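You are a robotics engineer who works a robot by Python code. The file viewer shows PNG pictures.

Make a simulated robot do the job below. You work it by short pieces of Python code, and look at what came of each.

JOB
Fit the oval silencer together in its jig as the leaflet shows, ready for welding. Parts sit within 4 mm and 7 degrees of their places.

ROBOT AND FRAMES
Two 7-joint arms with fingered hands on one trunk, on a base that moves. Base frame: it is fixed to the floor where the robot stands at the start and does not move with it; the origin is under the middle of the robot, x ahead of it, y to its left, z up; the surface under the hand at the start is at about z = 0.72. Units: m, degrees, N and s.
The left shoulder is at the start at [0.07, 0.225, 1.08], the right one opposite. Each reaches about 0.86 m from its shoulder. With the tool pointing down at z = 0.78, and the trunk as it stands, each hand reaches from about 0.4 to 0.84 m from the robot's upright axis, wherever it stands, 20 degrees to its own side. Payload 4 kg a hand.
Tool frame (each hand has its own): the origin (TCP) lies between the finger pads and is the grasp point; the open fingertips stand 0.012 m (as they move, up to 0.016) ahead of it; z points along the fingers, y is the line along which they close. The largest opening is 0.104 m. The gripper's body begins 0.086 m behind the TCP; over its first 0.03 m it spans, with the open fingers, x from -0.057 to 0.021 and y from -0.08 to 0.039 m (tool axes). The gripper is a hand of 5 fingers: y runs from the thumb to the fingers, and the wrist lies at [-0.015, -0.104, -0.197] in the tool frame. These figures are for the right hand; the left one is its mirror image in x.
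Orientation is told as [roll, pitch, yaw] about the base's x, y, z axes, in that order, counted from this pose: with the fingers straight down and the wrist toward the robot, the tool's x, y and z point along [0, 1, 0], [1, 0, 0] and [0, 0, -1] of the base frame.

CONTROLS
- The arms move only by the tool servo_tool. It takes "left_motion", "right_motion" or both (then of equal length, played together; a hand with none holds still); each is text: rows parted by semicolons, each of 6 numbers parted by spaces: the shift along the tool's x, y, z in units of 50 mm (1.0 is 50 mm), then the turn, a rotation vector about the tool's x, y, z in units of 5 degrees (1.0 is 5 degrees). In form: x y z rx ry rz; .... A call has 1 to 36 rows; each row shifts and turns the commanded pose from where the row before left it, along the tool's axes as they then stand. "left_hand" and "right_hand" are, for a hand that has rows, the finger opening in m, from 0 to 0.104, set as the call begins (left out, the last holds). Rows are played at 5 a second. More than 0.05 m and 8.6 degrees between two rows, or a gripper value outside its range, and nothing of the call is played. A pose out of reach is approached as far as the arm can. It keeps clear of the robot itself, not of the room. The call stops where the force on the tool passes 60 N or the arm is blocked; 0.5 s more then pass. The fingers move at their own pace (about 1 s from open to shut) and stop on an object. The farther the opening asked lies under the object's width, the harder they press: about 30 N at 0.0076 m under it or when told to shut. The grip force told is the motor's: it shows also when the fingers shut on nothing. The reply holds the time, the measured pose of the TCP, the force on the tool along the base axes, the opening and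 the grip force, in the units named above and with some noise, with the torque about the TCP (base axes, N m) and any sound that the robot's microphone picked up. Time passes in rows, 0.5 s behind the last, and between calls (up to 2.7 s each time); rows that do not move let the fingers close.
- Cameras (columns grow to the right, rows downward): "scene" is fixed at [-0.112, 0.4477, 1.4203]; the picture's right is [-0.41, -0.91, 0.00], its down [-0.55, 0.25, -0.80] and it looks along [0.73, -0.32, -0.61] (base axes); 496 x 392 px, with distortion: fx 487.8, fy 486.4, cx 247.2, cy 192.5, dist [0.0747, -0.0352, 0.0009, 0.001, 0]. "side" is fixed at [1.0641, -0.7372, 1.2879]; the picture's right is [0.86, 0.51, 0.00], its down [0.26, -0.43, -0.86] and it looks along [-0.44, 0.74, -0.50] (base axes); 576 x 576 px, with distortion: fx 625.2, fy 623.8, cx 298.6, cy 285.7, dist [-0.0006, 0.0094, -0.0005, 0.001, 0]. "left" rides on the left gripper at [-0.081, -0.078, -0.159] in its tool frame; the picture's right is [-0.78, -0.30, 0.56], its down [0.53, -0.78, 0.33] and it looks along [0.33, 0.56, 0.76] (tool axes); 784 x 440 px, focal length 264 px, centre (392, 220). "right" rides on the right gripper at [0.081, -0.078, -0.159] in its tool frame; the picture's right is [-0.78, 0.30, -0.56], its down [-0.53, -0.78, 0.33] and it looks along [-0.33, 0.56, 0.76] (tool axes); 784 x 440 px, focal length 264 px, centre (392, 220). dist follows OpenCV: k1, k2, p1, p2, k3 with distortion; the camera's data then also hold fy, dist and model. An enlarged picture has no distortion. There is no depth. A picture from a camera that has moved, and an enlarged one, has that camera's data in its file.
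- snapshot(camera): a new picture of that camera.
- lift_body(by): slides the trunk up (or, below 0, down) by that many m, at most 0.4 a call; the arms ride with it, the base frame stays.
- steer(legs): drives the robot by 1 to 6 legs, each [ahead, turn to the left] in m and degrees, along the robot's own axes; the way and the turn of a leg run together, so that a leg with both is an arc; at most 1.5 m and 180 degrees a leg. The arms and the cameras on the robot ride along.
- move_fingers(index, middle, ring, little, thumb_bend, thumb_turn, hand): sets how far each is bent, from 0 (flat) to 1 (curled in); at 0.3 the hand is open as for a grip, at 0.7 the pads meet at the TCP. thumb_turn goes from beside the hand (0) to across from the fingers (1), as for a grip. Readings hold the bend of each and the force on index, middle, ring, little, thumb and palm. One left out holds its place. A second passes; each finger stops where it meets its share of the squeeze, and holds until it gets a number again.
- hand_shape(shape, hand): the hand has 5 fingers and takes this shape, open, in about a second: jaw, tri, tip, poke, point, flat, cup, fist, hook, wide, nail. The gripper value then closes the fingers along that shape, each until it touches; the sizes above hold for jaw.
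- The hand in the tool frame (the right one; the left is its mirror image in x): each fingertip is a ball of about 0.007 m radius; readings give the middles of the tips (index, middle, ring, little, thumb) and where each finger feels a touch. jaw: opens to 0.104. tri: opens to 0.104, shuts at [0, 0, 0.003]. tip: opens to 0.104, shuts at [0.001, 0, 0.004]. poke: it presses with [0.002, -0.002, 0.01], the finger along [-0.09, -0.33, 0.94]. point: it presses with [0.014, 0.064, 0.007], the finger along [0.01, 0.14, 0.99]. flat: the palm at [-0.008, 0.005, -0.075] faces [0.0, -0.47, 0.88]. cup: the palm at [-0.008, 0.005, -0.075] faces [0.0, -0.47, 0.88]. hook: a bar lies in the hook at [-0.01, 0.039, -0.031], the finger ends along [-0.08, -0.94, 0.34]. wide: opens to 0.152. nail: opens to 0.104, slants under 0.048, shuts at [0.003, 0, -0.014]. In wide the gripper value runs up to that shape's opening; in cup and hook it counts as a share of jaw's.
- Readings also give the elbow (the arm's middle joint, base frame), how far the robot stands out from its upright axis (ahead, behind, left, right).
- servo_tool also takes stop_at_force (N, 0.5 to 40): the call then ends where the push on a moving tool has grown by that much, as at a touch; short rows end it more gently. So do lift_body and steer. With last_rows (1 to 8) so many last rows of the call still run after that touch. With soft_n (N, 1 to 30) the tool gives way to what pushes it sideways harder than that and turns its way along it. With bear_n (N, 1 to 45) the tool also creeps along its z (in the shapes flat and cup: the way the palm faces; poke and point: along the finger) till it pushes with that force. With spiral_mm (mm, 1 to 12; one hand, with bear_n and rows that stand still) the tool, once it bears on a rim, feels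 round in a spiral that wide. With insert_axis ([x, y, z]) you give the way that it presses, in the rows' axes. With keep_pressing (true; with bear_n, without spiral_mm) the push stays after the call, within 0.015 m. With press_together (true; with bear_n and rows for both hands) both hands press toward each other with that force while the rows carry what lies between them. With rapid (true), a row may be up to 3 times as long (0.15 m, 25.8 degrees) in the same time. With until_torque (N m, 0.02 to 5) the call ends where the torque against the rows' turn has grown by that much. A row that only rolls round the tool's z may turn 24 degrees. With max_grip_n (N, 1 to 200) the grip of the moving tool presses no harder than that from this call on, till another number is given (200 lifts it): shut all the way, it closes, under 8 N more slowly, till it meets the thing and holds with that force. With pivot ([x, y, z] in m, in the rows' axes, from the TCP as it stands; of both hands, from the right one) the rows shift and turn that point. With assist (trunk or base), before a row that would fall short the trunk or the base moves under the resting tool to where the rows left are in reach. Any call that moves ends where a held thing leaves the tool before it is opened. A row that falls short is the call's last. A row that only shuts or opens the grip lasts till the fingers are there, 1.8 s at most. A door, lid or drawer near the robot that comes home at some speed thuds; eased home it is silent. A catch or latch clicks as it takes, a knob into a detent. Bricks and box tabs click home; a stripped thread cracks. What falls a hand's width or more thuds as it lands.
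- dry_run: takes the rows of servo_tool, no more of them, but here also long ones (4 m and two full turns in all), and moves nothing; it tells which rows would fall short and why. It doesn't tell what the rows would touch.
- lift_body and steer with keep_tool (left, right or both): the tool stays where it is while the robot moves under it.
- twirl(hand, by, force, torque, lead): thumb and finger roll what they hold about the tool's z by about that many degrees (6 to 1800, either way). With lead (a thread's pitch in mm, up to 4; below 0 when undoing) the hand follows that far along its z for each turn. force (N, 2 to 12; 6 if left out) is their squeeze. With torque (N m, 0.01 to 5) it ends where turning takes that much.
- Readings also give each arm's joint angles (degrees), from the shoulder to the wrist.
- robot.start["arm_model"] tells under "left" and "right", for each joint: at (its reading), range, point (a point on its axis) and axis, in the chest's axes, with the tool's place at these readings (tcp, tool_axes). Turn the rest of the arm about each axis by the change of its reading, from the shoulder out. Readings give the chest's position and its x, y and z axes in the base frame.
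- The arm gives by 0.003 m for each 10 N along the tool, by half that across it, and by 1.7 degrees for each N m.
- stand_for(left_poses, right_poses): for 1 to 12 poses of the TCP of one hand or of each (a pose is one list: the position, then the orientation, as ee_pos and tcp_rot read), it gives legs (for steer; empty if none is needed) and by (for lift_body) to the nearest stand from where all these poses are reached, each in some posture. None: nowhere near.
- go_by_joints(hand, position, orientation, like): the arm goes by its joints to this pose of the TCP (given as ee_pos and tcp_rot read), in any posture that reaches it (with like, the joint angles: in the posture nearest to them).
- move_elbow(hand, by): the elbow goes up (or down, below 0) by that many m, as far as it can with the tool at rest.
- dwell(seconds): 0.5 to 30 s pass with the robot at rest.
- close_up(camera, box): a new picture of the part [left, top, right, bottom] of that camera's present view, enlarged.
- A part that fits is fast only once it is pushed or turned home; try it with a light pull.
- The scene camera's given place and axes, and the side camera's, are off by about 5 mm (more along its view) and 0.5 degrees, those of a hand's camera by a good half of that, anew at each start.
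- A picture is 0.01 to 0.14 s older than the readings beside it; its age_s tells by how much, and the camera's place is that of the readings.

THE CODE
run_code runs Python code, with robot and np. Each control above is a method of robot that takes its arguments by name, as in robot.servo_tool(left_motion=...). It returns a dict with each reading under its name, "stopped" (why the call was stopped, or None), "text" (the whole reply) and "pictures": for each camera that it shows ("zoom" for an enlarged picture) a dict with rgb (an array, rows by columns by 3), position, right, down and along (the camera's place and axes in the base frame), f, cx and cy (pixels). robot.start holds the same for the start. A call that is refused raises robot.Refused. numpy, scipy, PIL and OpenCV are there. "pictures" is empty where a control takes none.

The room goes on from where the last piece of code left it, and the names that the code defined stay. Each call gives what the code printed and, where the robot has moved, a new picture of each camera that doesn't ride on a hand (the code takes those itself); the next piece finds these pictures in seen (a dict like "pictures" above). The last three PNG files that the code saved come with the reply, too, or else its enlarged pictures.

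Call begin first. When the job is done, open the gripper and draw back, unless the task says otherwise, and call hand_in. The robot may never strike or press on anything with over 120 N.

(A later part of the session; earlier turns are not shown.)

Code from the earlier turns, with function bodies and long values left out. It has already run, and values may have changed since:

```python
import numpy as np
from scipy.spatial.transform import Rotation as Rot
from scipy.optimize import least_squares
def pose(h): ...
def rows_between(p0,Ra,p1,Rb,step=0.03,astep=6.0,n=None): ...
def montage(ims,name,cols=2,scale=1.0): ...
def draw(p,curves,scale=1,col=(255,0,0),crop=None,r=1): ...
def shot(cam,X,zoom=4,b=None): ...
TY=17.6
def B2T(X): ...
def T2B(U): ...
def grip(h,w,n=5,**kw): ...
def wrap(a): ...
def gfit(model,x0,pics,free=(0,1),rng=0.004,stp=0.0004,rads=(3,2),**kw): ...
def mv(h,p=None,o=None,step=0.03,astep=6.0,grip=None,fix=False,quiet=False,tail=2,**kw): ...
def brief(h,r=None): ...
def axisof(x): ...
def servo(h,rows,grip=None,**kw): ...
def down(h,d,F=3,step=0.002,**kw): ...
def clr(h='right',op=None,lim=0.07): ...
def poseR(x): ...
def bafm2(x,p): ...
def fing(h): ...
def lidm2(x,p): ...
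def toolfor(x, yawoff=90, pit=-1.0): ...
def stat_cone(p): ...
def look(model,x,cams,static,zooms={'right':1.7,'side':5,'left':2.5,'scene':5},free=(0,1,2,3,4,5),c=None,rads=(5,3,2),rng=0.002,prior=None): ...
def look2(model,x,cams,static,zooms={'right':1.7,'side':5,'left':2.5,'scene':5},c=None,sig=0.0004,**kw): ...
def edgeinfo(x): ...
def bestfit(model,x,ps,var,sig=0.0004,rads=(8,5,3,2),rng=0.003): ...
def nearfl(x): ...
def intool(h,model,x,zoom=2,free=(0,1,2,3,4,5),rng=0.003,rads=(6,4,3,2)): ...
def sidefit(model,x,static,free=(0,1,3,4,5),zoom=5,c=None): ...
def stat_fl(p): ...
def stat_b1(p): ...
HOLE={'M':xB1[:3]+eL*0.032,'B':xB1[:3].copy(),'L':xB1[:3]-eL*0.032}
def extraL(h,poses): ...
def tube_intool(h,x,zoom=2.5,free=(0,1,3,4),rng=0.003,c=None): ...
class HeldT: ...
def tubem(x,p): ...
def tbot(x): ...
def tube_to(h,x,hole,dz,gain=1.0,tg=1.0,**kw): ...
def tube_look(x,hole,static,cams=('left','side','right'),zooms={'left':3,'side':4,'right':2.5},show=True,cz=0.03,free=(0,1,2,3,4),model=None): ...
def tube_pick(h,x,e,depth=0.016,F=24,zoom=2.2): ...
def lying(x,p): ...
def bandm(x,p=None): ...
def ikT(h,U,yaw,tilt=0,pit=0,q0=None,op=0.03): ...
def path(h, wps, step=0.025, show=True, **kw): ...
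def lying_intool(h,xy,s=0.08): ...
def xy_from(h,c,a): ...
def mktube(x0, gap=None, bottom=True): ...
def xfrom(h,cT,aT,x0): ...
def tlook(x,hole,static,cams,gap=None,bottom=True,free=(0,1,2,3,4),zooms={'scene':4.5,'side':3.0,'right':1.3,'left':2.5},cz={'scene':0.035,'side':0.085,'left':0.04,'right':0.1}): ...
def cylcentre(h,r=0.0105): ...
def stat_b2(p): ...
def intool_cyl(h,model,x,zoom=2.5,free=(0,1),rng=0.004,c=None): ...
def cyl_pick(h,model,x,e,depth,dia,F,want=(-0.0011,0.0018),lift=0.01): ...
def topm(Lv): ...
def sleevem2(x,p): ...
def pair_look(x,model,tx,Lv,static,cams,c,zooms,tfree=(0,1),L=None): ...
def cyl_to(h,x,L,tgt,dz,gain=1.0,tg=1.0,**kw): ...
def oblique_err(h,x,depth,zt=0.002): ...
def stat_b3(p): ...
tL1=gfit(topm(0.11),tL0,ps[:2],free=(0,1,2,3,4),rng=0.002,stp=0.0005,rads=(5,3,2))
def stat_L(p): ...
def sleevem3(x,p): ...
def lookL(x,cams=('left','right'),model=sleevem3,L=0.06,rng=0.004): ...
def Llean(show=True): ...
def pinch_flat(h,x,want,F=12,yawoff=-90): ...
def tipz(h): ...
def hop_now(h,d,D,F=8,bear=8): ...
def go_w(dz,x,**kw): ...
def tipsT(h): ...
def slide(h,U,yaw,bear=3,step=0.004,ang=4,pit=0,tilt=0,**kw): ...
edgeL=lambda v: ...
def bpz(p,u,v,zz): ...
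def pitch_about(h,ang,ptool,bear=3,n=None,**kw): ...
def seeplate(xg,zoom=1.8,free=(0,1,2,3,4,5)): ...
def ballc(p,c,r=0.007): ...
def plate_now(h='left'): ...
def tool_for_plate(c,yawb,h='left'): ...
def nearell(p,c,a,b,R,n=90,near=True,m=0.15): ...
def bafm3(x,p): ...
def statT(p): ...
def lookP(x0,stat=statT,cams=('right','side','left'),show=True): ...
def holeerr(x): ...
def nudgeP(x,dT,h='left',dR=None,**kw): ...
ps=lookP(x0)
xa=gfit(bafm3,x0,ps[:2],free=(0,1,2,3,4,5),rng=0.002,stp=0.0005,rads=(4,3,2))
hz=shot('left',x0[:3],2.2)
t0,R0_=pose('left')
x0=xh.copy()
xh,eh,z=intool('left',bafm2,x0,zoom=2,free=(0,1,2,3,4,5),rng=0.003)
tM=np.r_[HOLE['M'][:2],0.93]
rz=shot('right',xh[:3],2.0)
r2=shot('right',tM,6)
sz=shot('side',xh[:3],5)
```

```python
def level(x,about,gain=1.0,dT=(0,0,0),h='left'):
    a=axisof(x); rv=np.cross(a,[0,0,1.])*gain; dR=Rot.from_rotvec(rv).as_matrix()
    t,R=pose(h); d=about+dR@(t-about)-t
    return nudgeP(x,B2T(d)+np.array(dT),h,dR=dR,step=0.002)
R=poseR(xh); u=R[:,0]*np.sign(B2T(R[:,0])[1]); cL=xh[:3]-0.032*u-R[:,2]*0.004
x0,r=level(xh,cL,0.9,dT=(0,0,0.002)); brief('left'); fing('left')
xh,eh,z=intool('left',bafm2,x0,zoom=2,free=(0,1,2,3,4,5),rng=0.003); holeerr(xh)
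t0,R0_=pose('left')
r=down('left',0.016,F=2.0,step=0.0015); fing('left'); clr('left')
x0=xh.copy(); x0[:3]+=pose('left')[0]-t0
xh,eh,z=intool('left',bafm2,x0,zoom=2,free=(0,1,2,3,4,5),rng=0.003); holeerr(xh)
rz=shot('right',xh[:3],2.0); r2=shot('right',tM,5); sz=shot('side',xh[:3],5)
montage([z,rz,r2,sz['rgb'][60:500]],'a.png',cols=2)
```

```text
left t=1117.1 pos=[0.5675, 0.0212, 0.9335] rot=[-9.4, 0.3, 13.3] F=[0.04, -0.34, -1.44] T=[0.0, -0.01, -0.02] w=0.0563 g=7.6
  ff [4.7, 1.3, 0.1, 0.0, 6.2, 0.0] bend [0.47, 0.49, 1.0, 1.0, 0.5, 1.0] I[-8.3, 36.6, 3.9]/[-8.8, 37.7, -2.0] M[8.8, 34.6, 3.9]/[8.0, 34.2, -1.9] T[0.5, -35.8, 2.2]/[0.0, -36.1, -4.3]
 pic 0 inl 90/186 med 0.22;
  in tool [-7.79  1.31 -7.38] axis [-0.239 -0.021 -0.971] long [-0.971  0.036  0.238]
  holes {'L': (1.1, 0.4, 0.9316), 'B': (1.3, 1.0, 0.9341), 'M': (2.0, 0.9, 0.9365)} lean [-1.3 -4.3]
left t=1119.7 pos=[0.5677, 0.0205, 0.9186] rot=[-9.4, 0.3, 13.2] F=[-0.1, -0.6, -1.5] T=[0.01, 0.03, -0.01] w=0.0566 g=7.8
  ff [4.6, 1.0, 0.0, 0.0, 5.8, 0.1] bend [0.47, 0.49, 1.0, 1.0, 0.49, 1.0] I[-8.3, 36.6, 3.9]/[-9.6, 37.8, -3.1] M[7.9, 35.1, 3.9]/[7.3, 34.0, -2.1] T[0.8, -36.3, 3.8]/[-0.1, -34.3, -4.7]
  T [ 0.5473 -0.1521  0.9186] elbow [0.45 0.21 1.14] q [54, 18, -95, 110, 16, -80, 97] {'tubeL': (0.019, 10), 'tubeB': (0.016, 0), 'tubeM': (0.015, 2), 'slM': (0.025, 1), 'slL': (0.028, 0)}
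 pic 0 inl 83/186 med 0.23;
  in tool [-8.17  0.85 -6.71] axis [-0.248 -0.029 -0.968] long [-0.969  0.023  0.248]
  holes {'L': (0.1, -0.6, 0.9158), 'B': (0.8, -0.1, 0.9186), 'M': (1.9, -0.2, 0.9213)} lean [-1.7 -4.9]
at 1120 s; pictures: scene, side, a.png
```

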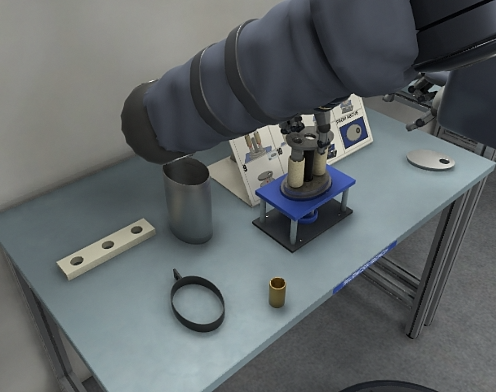

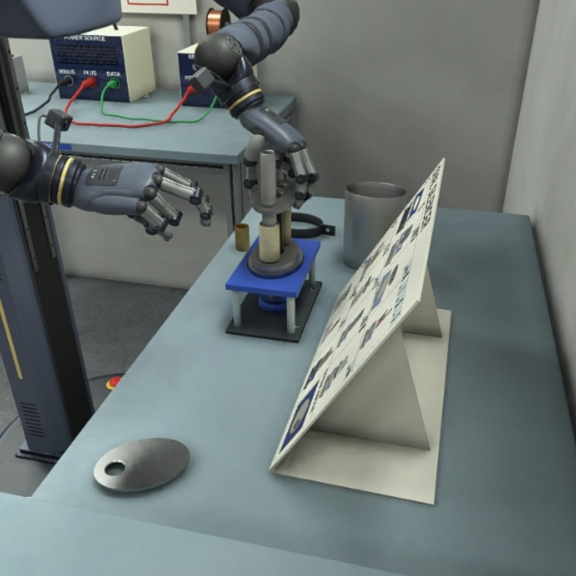

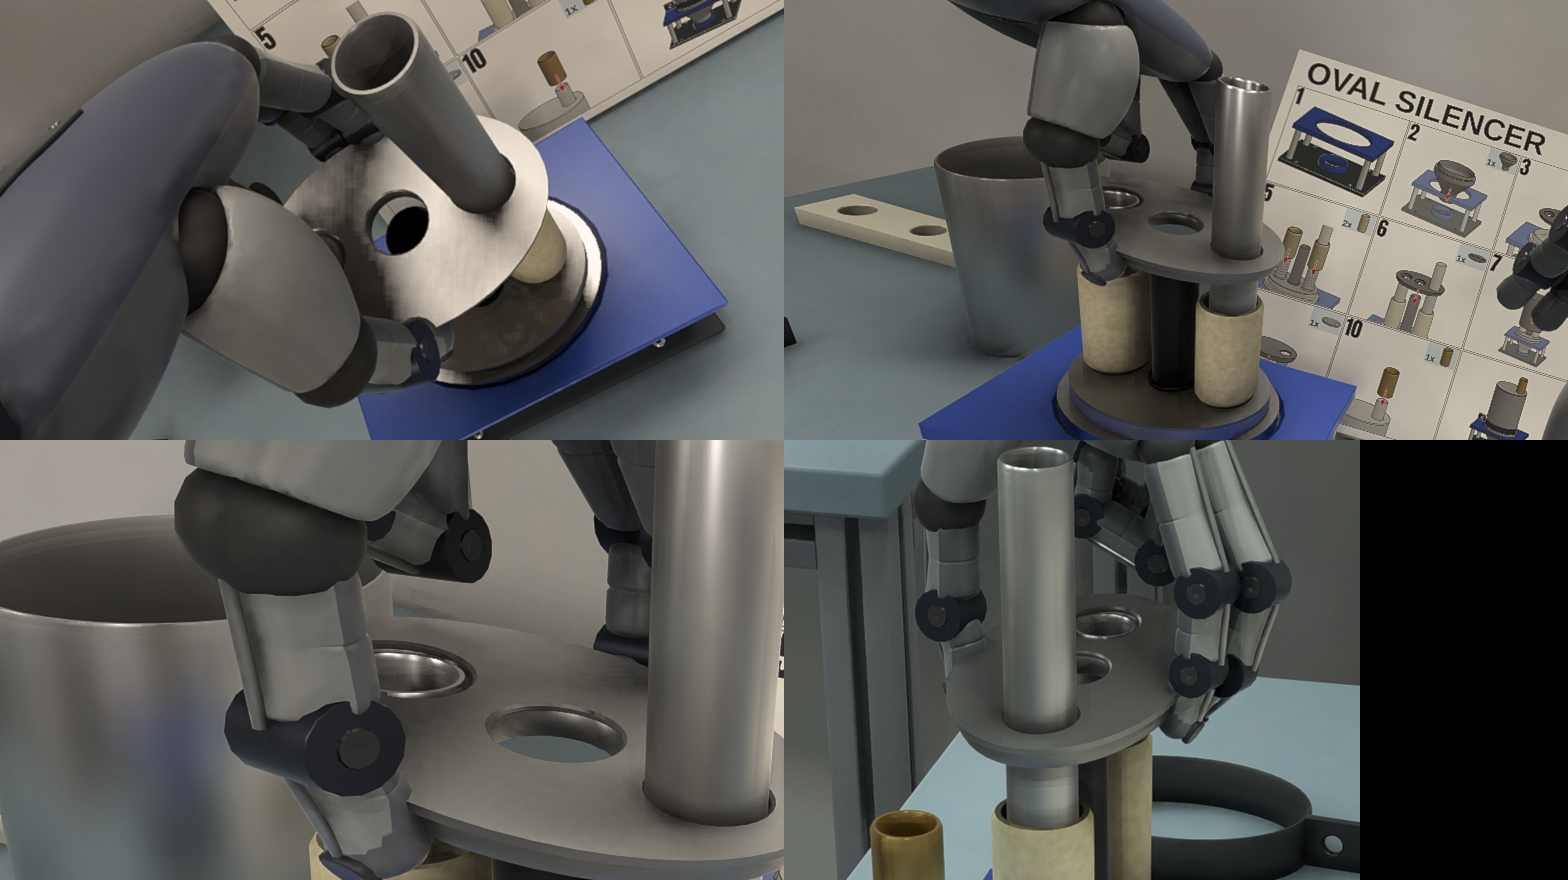

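```python
t0,R0_=pose('left')
r=down('left',0.019,F=2.0,step=0.0015); fing('left'); clr('left')
x0=xh.copy(); x0[:3]+=pose('left')[0]-t0
xh,eh,z=intool('left',bafm2,x0,zoom=2,free=(0,1,2,3,4,5),rng=0.003); holeerr(xh)
rz=shot('right',xh[:3],2.0); r2=shot('right',tM-[0,0,0.02],4); sz=shot('side',xh[:3],5)
montage([z,rz,r2,sz['rgb'][60:500]],'a.png',cols=2)
```

```text
left t=1122.4 pos=[0.5671, 0.0204, 0.9061] rot=[-9.4, 0.3, 13.3] F=[0.6, -0.4, -0.7] T=[-0.02, -0.01, 0.03] w=0.0494 g=7.2 STOPPED: stopped in row 11 (left hand): the force on the tool changed by as much as was asked; the commanded pose now lies on the row's line, as far along as the tool got | stopped in row 11 (left hand): the force on the tool changed by as much as was asked; the commanded pose now lies on the row's line, as far along as the tool got
  ff [7.2, 0.8, 0.0, 0.0, 7.6, 0.0] bend [0.49, 0.54, 1.0, 1.0, 0.5, 1.0] I[-9.2, 33.9, 4.7]/[-10.1, 38.0, -10.6] M[8.6, 27.4, 3.0]/[6.6, 33.5, -8.0] T[0.2, -32.0, 1.9]/[0.0, -34.1, -11.4]
  T [ 0.5467 -0.152   0.9061] elbow [0.45 0.21 1.13] q [54, 18, -96, 108, 14, -78, 98] {'tubeL': (0.02, 10), 'tubeB': (0.012, 4), 'cone': (0.065, 1), 'tubeM': (0.006, 2), 'slM': (0.015, 1), 'slL': (0.019, 0)}
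 pic 0 inl 80/186 med 0.27;
  in tool [-10.2    1.97 -13.12] axis [-0.28   0.026 -0.96 ] long [-0.96   0.001  0.28 ]
  holes {'L': (-0.4, -1.1, 0.9089), 'B': (0.9, -0.7, 0.9128), 'M': (2.7, -1.1, 0.9166)} lean [ 1.3 -6.9]
at 1122 s; pictures: scene, side, a.png
```

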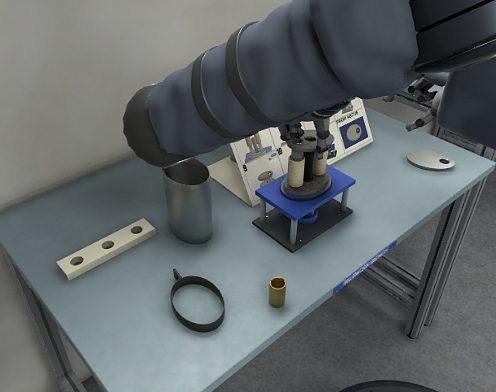

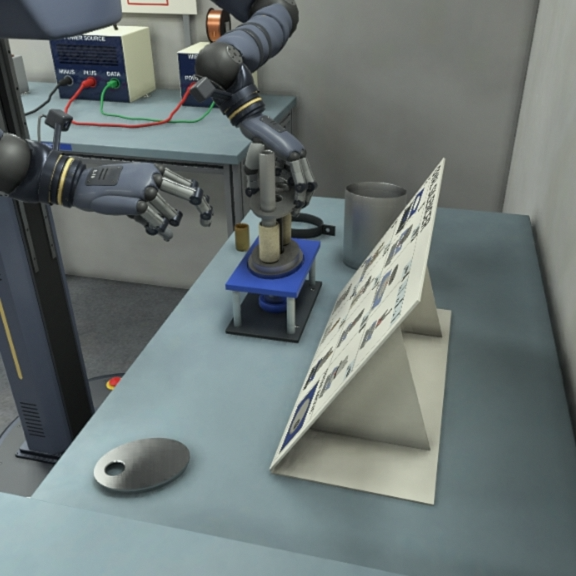

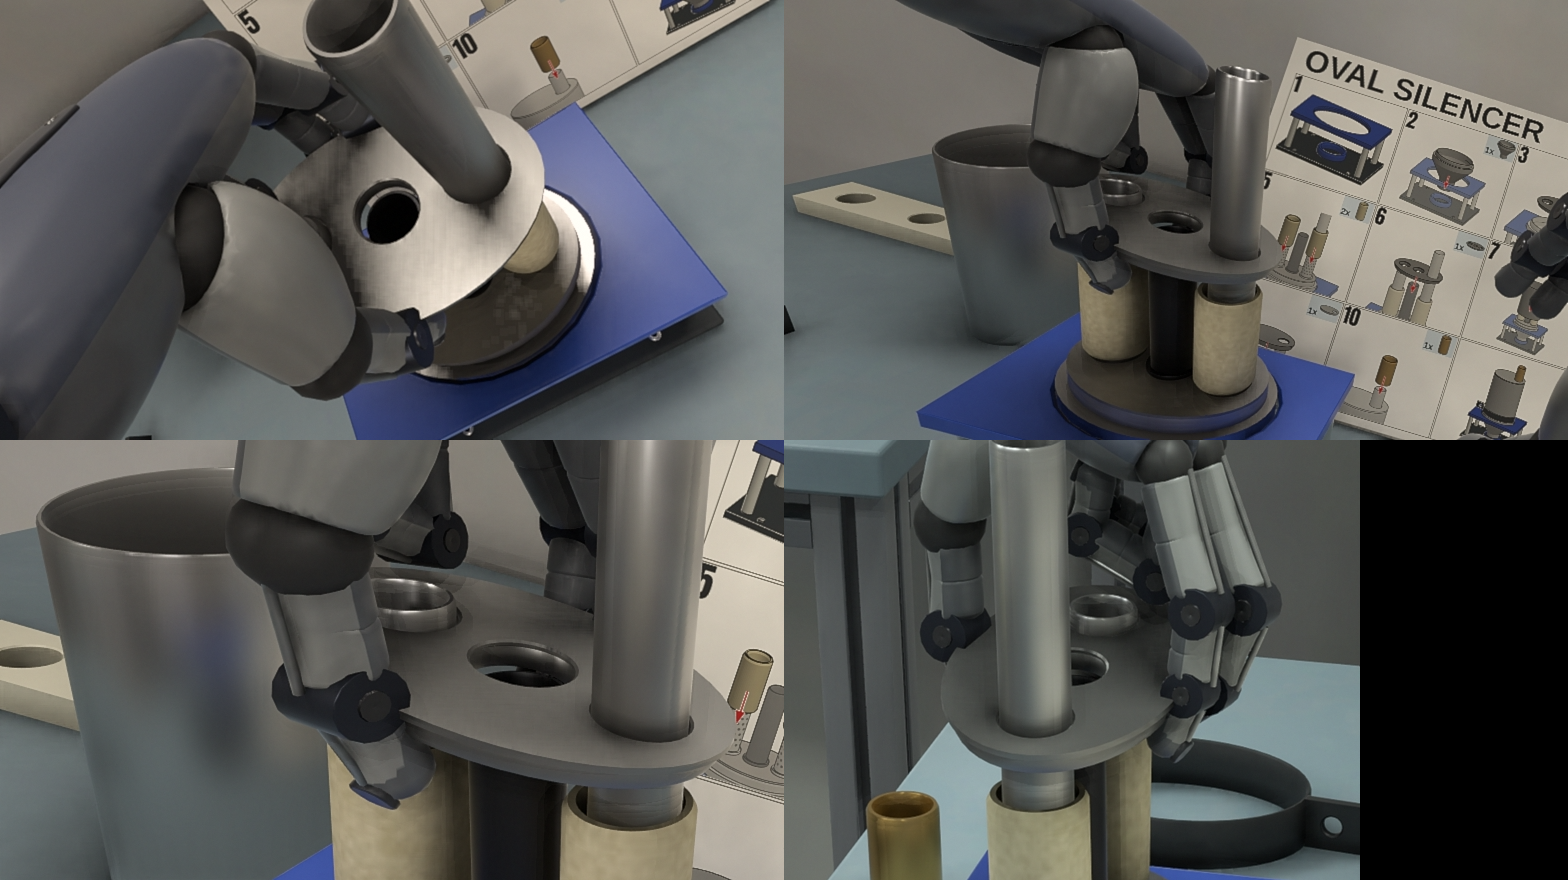

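```python
r=grip('left',0.062,4); brief('left'); fing('left')
r=grip('left',0.072,4); brief('left'); fing('left')
r=grip('left',0.088,5); brief('left'); fing('left')
x0=xh.copy(); x0[3:5]=0
z=shot('left',xh[:3],2); rz=shot('right',xh[:3],2.0); r2=shot('right',tM-[0,0,0.02],4); sz=shot('side',xh[:3],5)
montage([z,rz,r2,sz['rgb'][60:500]],'a.png',cols=2)
```

```text
left t=1124.1 pos=[0.5665, 0.019, 0.9073] rot=[-9.5, 0.3, 13.3] F=[0.13, 0.12, -0.55] T=[-0.02, 0.01, -0.01] w=0.0616 g=0.1
  ff [0.4, 0.0, 0.0, 0.1, 0.0, 0.1] bend [0.46, 0.47, 0.95, 0.96, 0.47, 1.0] I[-9.2, 39.9, 3.7]/None M[9.2, 38.0, 4.5]/None T[-0.3, -38.8, 2.3]/None
left t=1125.3 pos=[0.5663, 0.0189, 0.9073] rot=[-9.5, 0.3, 13.3] F=[0.26, 0.27, 0.05] T=[0.02, -0.03, 0.01] w=0.0722 g=0.1
  ff [0.1, 0.1, 0.0, 0.0, 0.0, 0.0] bend [0.42, 0.42, 0.95, 0.96, 0.43, 0.99] I[-8.8, 43.5, 4.4]/None M[9.1, 43.1, 4.3]/None T[0.5, -44.0, 3.4]/None
left t=1126.7 pos=[0.5663, 0.0189, 0.9073] rot=[-9.5, 0.3, 13.3] F=[-0.02, 0.11, -0.02] T=[0.0, -0.01, 0.01] w=0.0886 g=0.0
  ff [0.0, 0.1, 0.0, 0.1, 0.1, 0.0] bend [0.36, 0.36, 0.95, 0.96, 0.37, 0.98] I[-8.8, 50.6, 4.6]/None M[8.5, 51.4, 3.4]/None T[0.0, -51.9, 2.4]/None
at 1127 s; pictures: scene, side, a.png
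```

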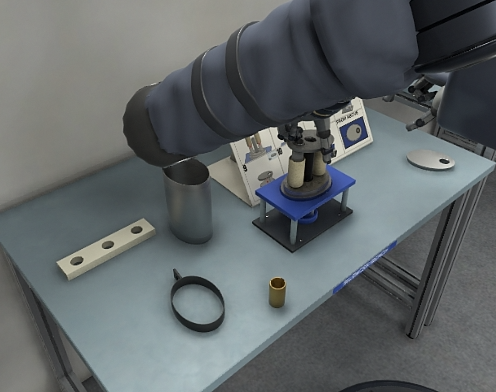

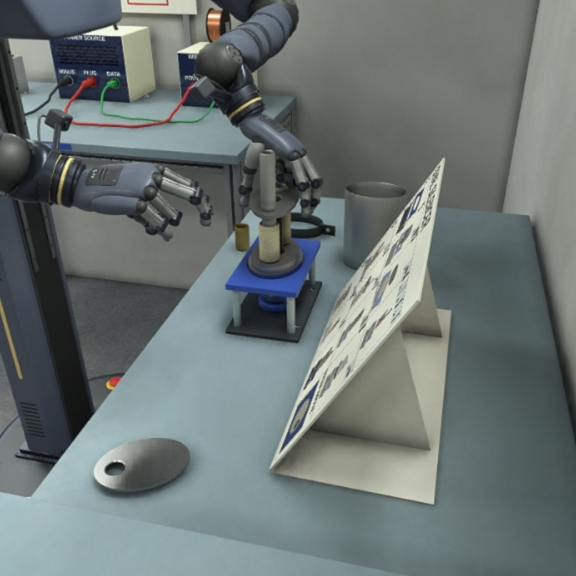

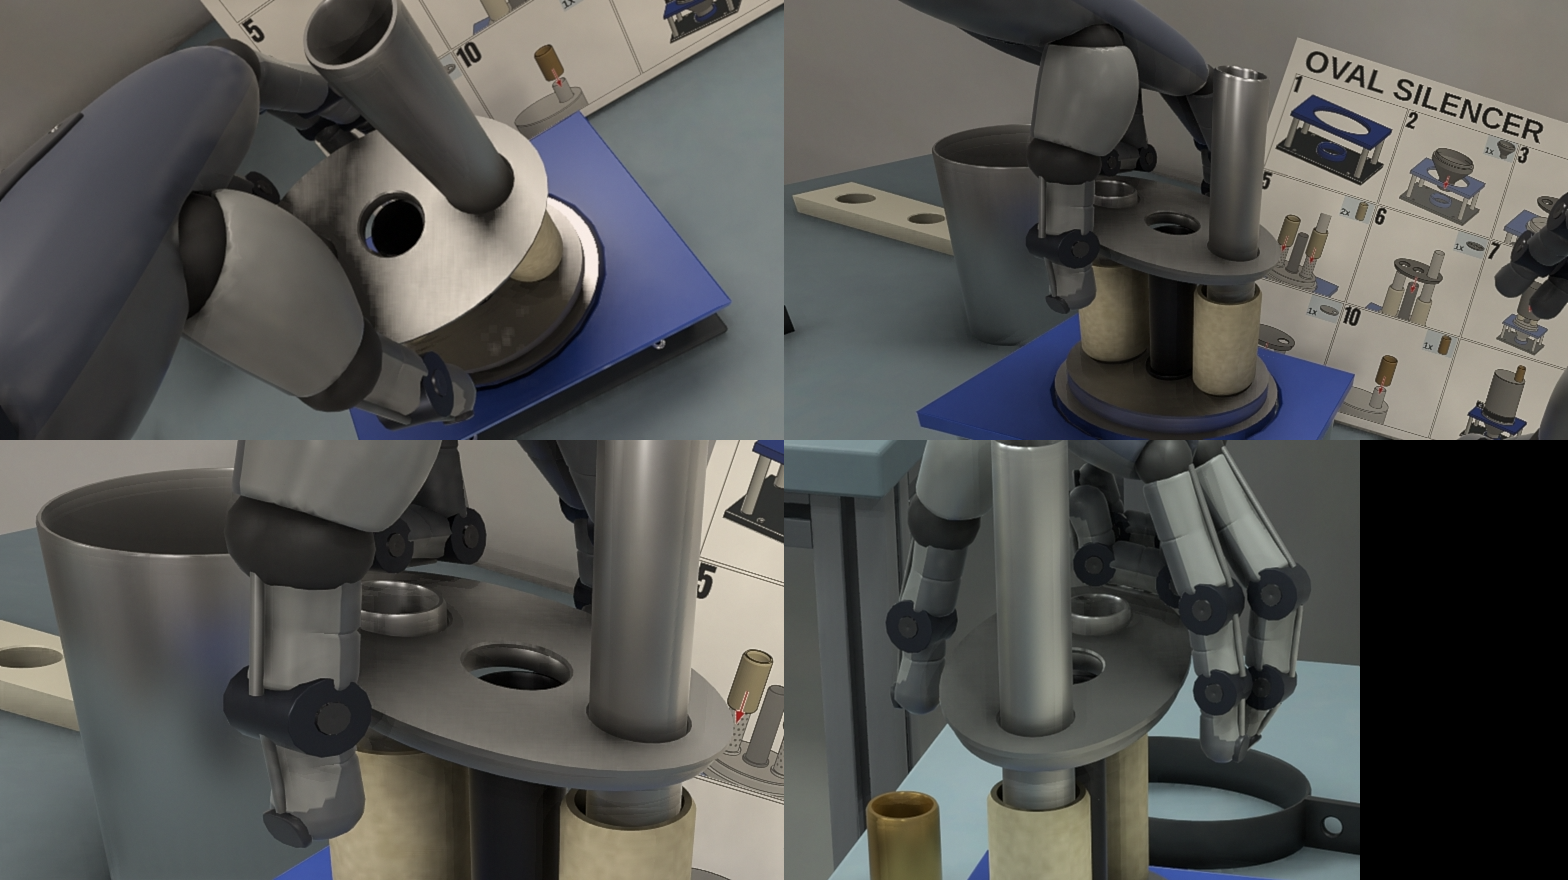

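```python
xh,eh,z=intool('left',bafm2,xh,zoom=2,free=(0,1,2,3,4,5),rng=0.003); holeerr(xh)
cB=xh[:3]-[0,0,0.005]
a1=shot('left',cB,8); a2=shot('right',cB-[0,0,0.01],7); a3=shot('side',cB-[0,0,0.02],9); a4=shot('scene',cB-[0,0,0.02],7)
montage([a1,a2,a3,a4],'a.png',cols=2)
```

```text
pic 0 inl 87/186 med 0.22;
  in tool [ -8.49   1.86 -13.79] axis [-0.28  -0.004 -0.96 ] long [-0.959  0.04   0.28 ]
  holes {'L': (-0.1, -0.6, 0.9106), 'B': (-0.1, -0.1, 0.9143), 'M': (0.5, -0.4, 0.9181)} lean [-0.4 -6.8]
at 1127 s; pictures: a.png
```

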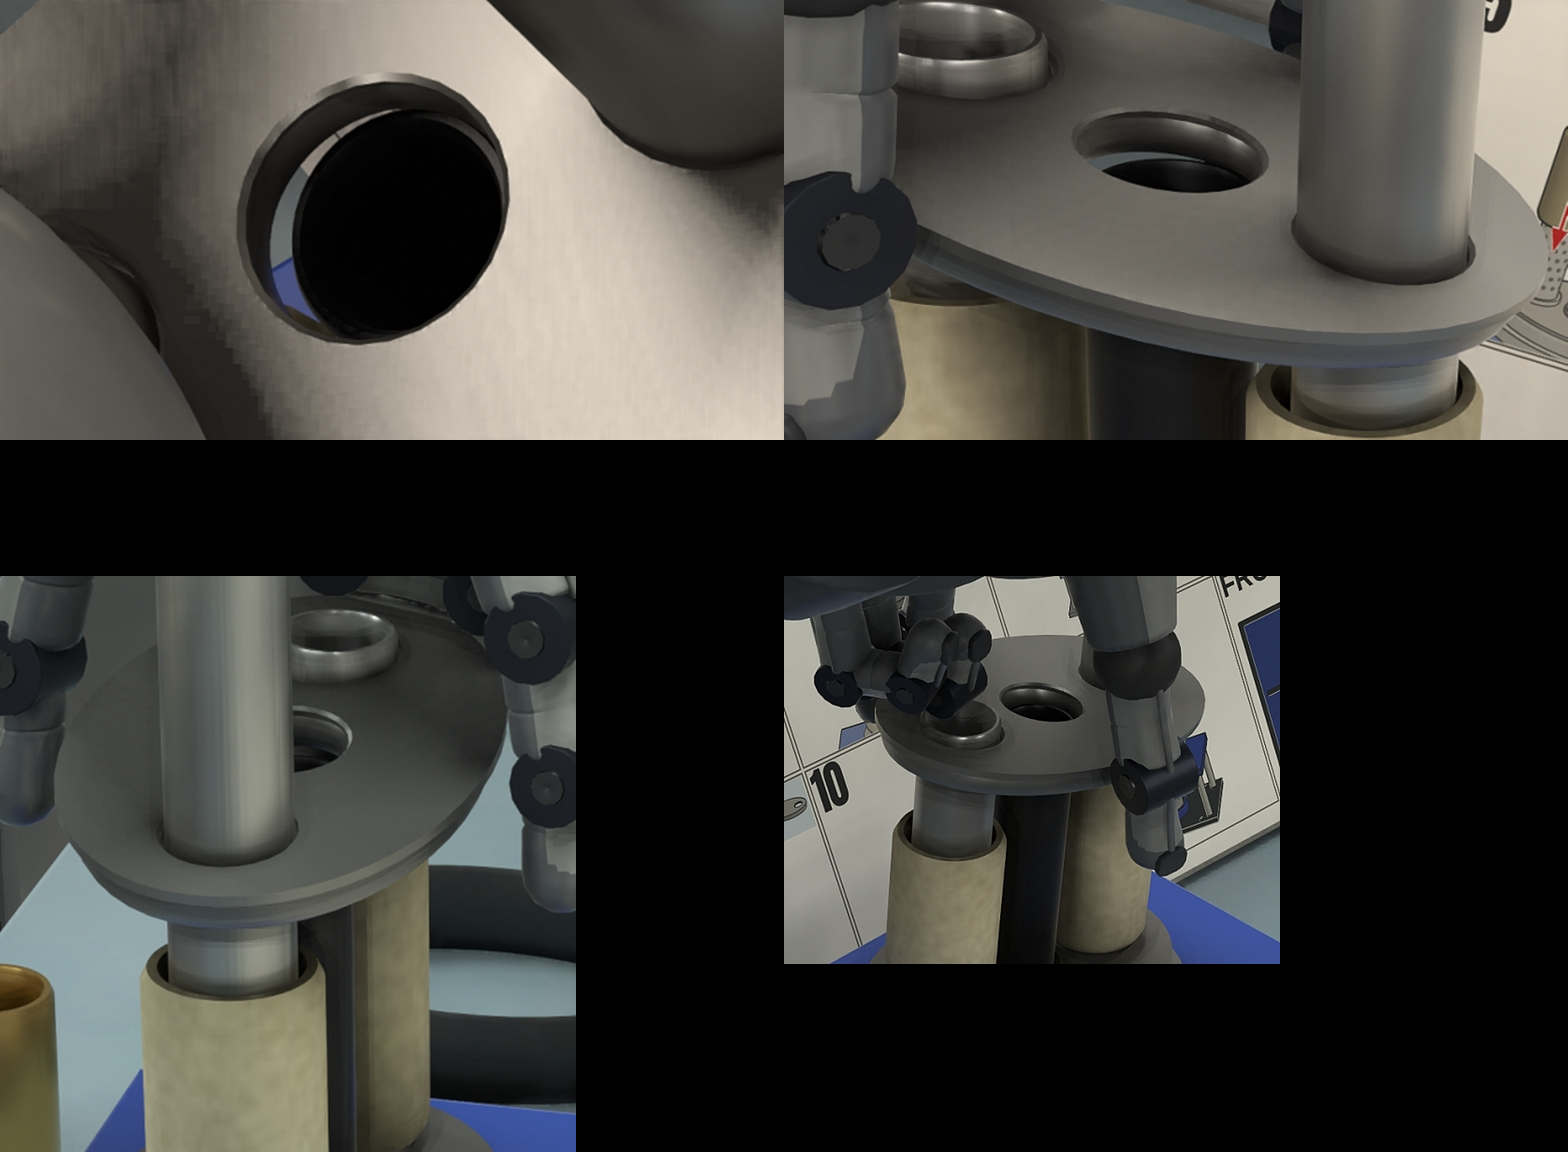

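```python
U=B2T(xh[:3]); print(U, xh[5]-TY)
yg=wrap(xh[5]-TY+90)
r=path('left',[((U[0]-0.001,U[1]+0.0035,U[2]-0.003),yg,-4,0)],step=0.002); brief('left')
xh,eh,z=intool('left',bafm2,xh,zoom=2,free=(0,1,2,3,4,5),rng=0.003); holeerr(xh)
rz=shot('right',xh[:3]+[0,0,0.02],2.0); sz=shot('side',xh[:3]+[0,0,0.02],4)
montage([z,rz,sz['rgb'][60:500]],'a.png',cols=2)
```

```text
[ 0.547  -0.1594  0.9223] -92.04053793787867
  T [ 0.5467 -0.1559  0.9182] elbow [0.46 0.19 1.14] q [55, 14, -95, 107, 16, -88, 97] {'tubeL': (0.011, 10), 'tubeB': (0.031, 4), 'tubeM': (0.015, 2), 'slM': (0.036, 1), 'slL': (0.039, 0)}
left t=1128.6 pos=[0.5682, 0.0167, 0.9182] rot=[-4.0, -0.1, 15.8] F=[0.18, -0.05, 0.08] T=[-0.03, 0.02, -0.02] w=0.0886 g=0.0
 pic 0 inl 83/186 med 0.28;
  in tool [-4.14  0.31 -2.64] axis [-0.181 -0.005 -0.984] long [-0.984 -0.005  0.181]
  holes {'L': (-0.3, -1.1, 0.9096), 'B': (-0.2, -0.6, 0.9132), 'M': (0.4, -0.8, 0.9167)} lean [-0.6 -6.4]
at 1129 s; pictures: scene, side, a.png
```

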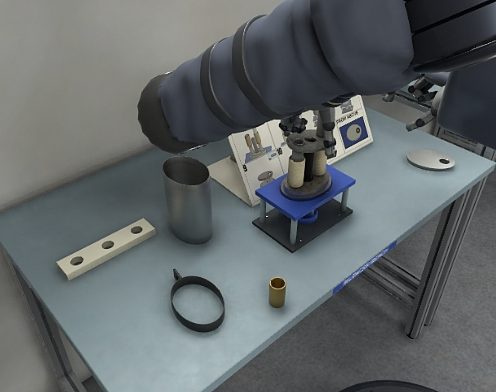

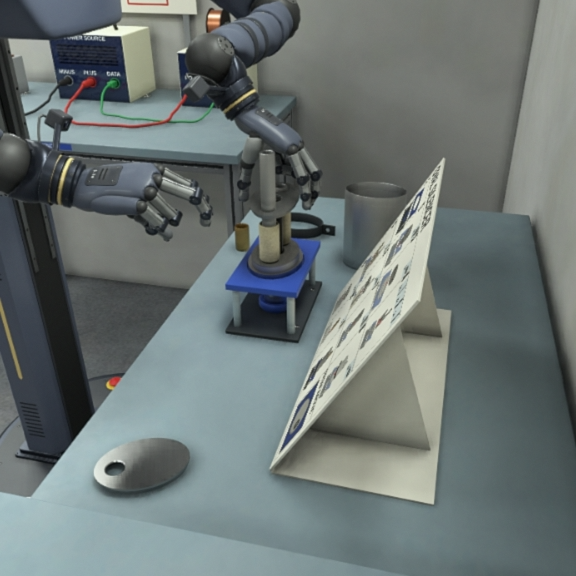

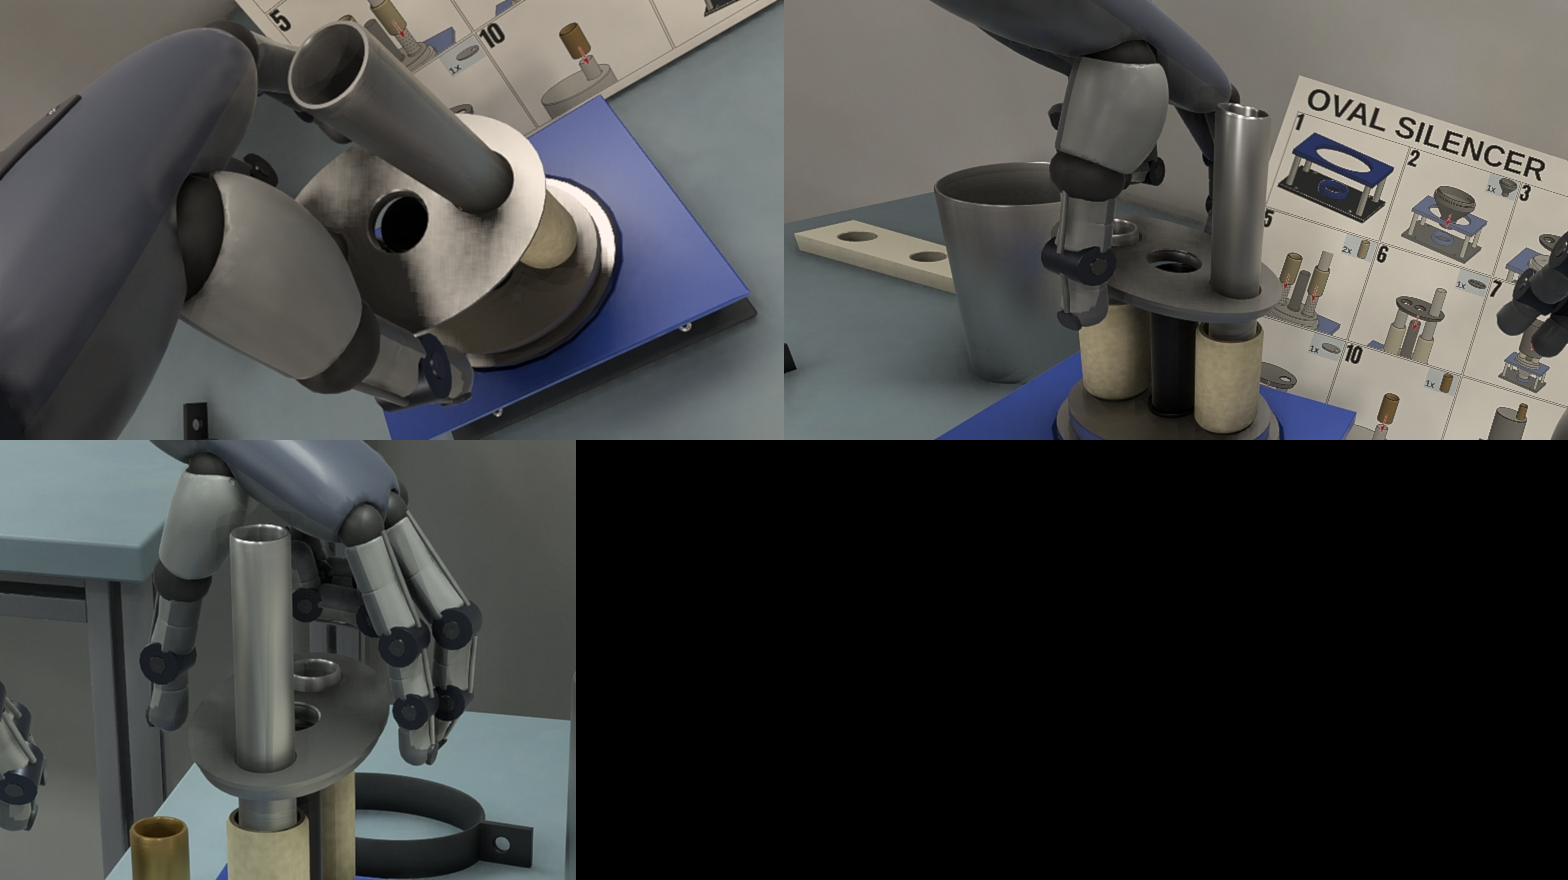

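```python
r=grip('left',0.076,4); 
r=grip('left',0.066,5,max_grip_n=6); brief('left'); fing('left')
xh,eh,z=intool('left',bafm2,xh,zoom=2,free=(0,1,2,3,4,5),rng=0.003); holeerr(xh)
r=grip('left',0.0,6,max_grip_n=6); brief('left'); fing('left')
xh,eh,z=intool('left',bafm2,xh,zoom=2,free=(0,1,2,3,4,5),rng=0.003); holeerr(xh)
a1=shot('left',xh[:3]-[0,0,0.005],8); a2=shot('right',xh[:3]-[0,0,0.01],5)
montage([a1,a2],'a.png',cols=2)
```

```text
left t=1131.9 pos=[0.5682, 0.0171, 0.9177] rot=[-4.0, -0.1, 15.8] F=[-0.15, 0.02, -0.03] T=[-0.01, 0.01, 0.01] w=0.0668 g=2.8
  ff [3.1, 1.7, 0.1, 0.0, 4.7, 0.0] bend [0.44, 0.46, 1.0, 1.0, 0.44, 0.99] I[-9.1, 40.7, 4.6]/[-8.9, 36.1, 2.3] M[10.1, 39.2, 3.7]/[7.9, 34.5, 2.2] T[0.7, -43.0, 2.9]/[-1.0, -38.4, -0.9]
 pic 0 inl 83/186 med 0.27;
  in tool [-4.73  0.73 -3.46] axis [-0.159  0.006 -0.987] long [-0.987 -0.013  0.158]
  holes {'L': (-0.1, -1.4, 0.9107), 'B': (0.3, -0.9, 0.9135), 'M': (1.0, -1.1, 0.9164)} lean [ 0.1 -5.1]
left t=1133.3 pos=[0.5682, 0.017, 0.9177] rot=[-4.0, -0.1, 15.8] F=[-0.21, 0.09, -0.09] T=[-0.04, -0.03, -0.02] w=0.0690 g=5.8
  ff [4.2, 2.4, 0.0, 0.1, 6.6, 0.0] bend [0.44, 0.46, 1.0, 1.0, 0.42, 0.99] I[-9.4, 40.2, 3.7]/[-9.3, 36.1, 1.7] M[9.0, 38.3, 3.4]/[8.2, 32.4, 2.1] T[0.7, -43.0, 2.9]/[-1.1, -37.6, -1.5]
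 pic 0 inl 85/186 med 0.27;
  in tool [-4.67  0.48 -3.39] axis [-0.165 -0.006 -0.986] long [-0.986 -0.004  0.165]
  holes {'L': (-0.0, -1.4, 0.9104), 'B': (0.1, -0.9, 0.9134), 'M': (0.6, -1.1, 0.9165)} lean [-0.6 -5.5]
at 1133 s; pictures: scene, side, a.png
```

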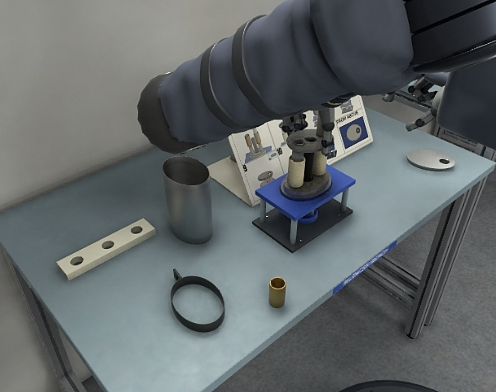

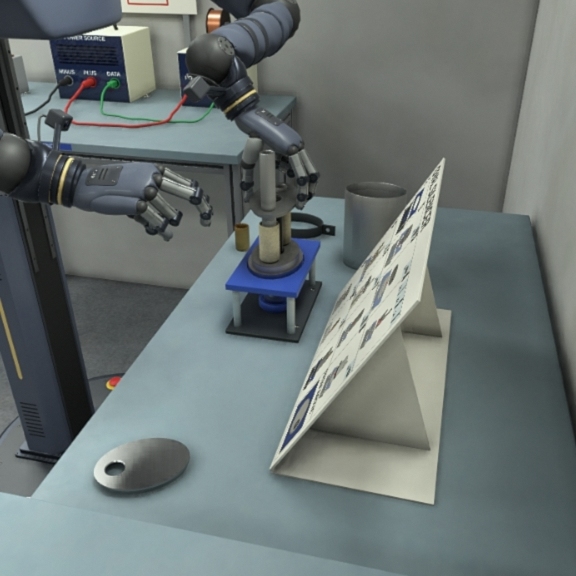

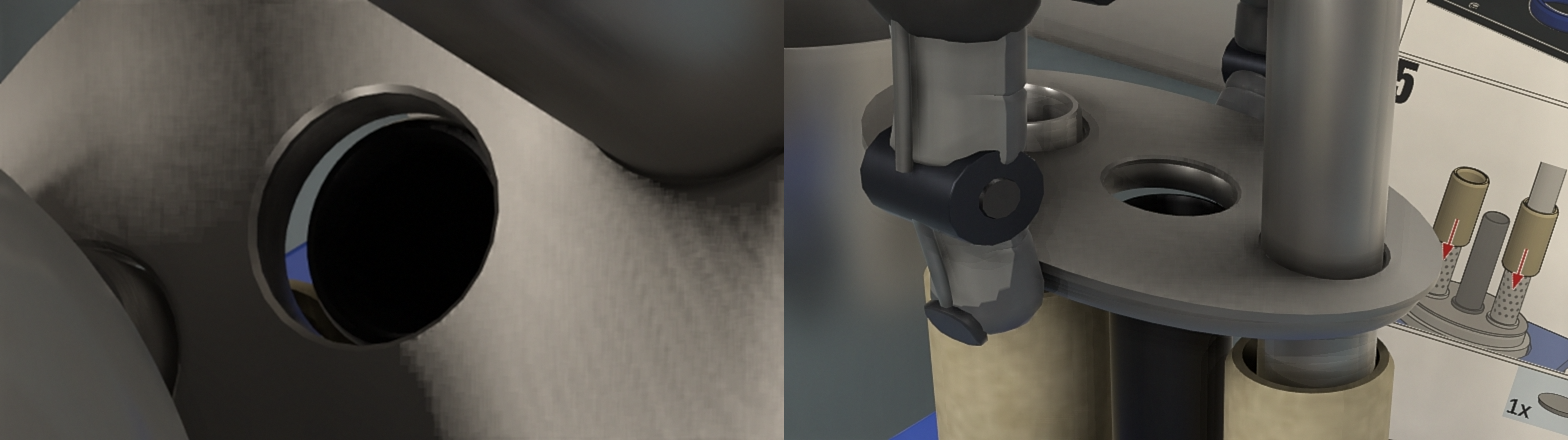

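```python
x0,r=level(xh,xh[:3]-[0,0,0.004],1.05,dT=(0,0,0.003)); brief('left'); fing('left')
xh,eh,z=intool('left',bafm2,x0,zoom=2,free=(0,1,2,3,4,5),rng=0.003); holeerr(xh)
a1=shot('left',xh[:3]-[0,0,0.005],8); a2=shot('right',xh[:3]-[0,0,0.01],6); a3=shot('side',xh[:3]-[0,0,0.02],9); a4=shot('scene',xh[:3]-[0,0,0.02],7)
montage([a1,a2,a3['rgb'][:440],a4],'a.png',cols=2)
```

```text
left t=1134.3 pos=[0.5687, 0.0175, 0.9201] rot=[-9.7, 0.3, 15.3] F=[-0.03, -0.3, -0.73] T=[0.0, 0.01, -0.02] w=0.0690 g=6.6
  ff [4.2, 2.2, 0.0, 0.1, 6.3, 0.1] bend [0.44, 0.46, 1.0, 1.0, 0.42, 0.99] I[-9.4, 40.2, 3.7]/[-9.5, 36.4, 1.0] M[9.0, 38.3, 3.4]/[8.0, 32.8, 2.3] T[0.7, -43.0, 2.9]/[-0.7, -38.8, -1.2]
 pic 0 inl 84/186 med 0.23;
  in tool [-5.02 -0.86 -2.67] axis [-0.172 -0.003 -0.985] long [-0.985  0.     0.172]
  holes {'L': (-1.0, -2.0, 0.9155), 'B': (-0.8, -1.3, 0.9156), 'M': (-0.1, -1.4, 0.9157)} lean [ 0.1 -0.2]
at 1134 s; pictures: scene, side, a.png
```

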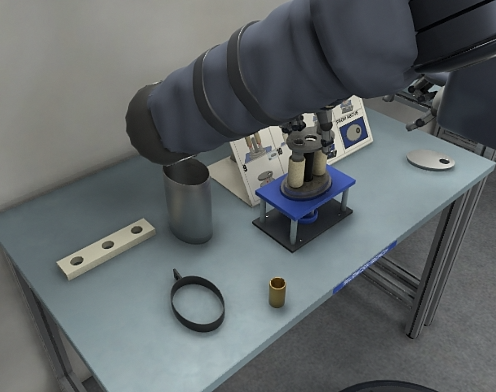

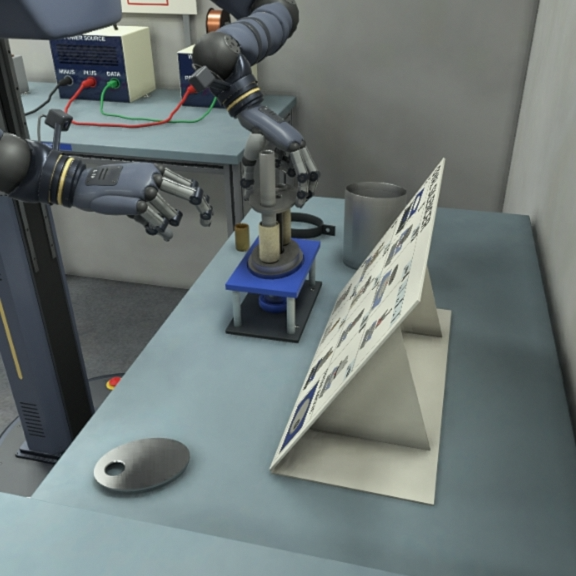

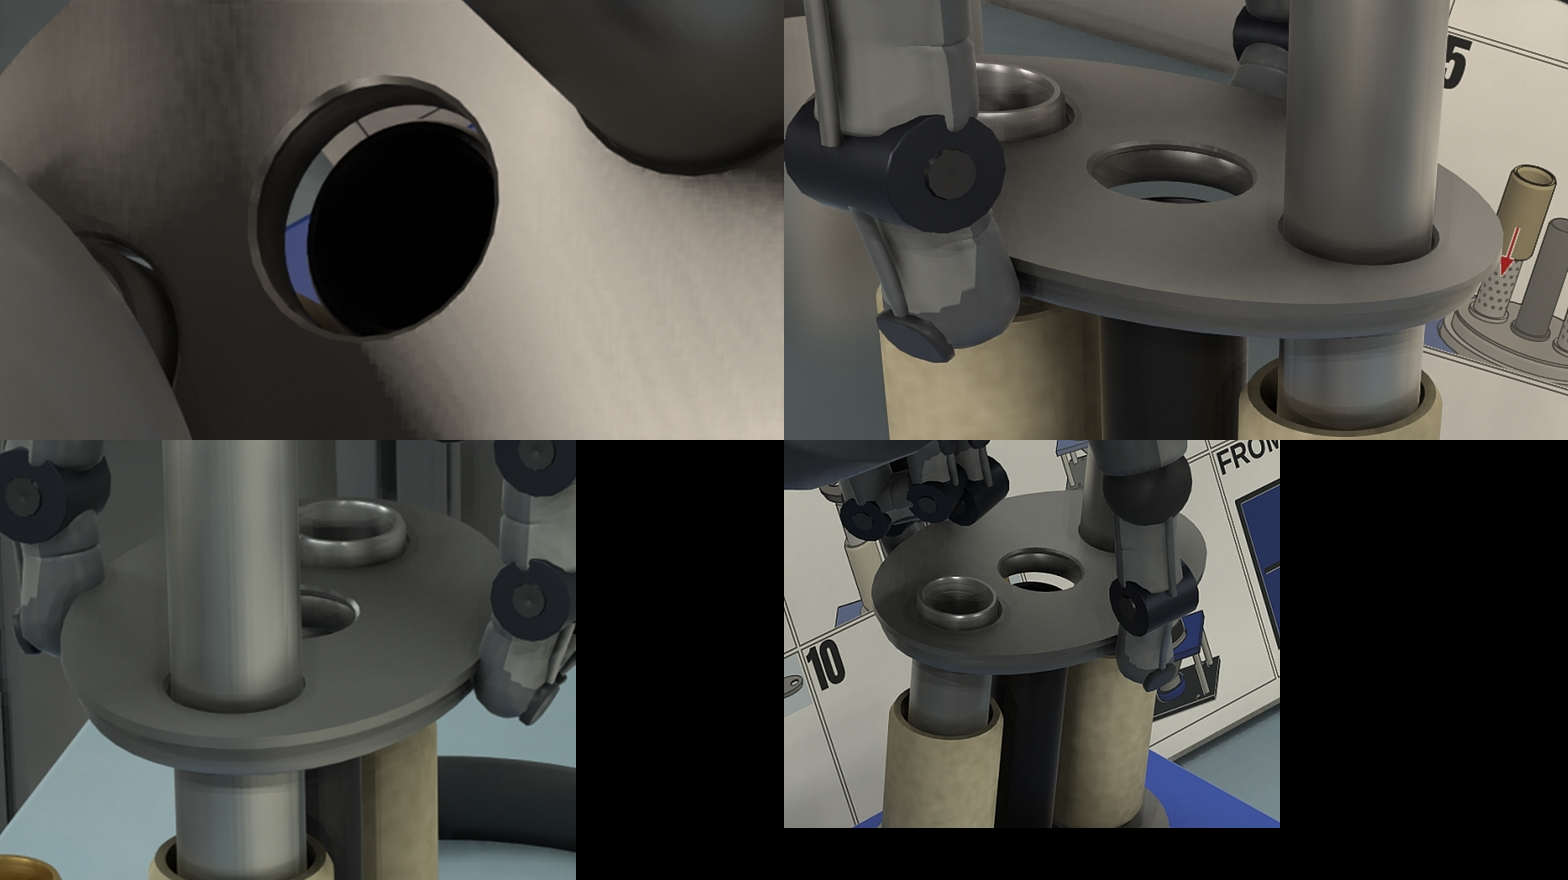

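```python
t0,R0_=pose('left')
rows=rows_between(t0,R0_,t0+T2B(np.array([0.0004,0,-0.001])),R0_,0.001)
rows=list(rows)+list(rows_between(t0,R0_,t0+[0,0,-0.012],R0_,0.001))
r=servo('left',rows,stop_at_force=1.5); brief('left'); fing('left')
x0=xh.copy(); x0[:3]+=pose('left')[0]-t0
xh,eh,z=intool('left',bafm2,x0,zoom=2,free=(0,1,2,3,4,5),rng=0.005); holeerr(xh)
a1=shot('left',xh[:3]-[0,0,0.005],6); a2=shot('right',xh[:3]-[0,0,0.01],4); a3=shot('side',xh[:3]-[0,0,0.02],7); a4=shot('scene',xh[:3]-[0,0,0.02],7)
montage([a1,a2,a3['rgb'][:440],a4],'a.png',cols=2)
```

```text
left t=1137.6 pos=[0.5683, 0.0189, 0.9076] rot=[-9.7, 0.3, 15.3] F=[0.8, 0.0, -0.7] T=[0.01, 0.03, -0.01] w=0.0673 g=5.7
  ff [4.3, 2.2, 0.1, 0.0, 6.6, 0.0] bend [0.44, 0.46, 1.0, 1.0, 0.43, 0.99] I[-9.4, 40.2, 3.7]/[-8.5, 35.7, 0.6] M[8.9, 37.7, 3.6]/[7.7, 33.0, 2.8] T[-0.8, -43.0, 2.2]/[-1.0, -37.7, -1.9]
 pic 0 inl 93/186 med 0.22;
  in tool [-6.25  0.41 -2.28] axis [-0.145  0.008 -0.989] long [-0.989  0.003  0.145]
  holes {'L': (0.2, -2.1, 0.9036), 'B': (0.4, -1.4, 0.9029), 'M': (1.0, -1.5, 0.9022)} lean [0.8 1.3]
at 1138 s; pictures: scene, side, a.png
```

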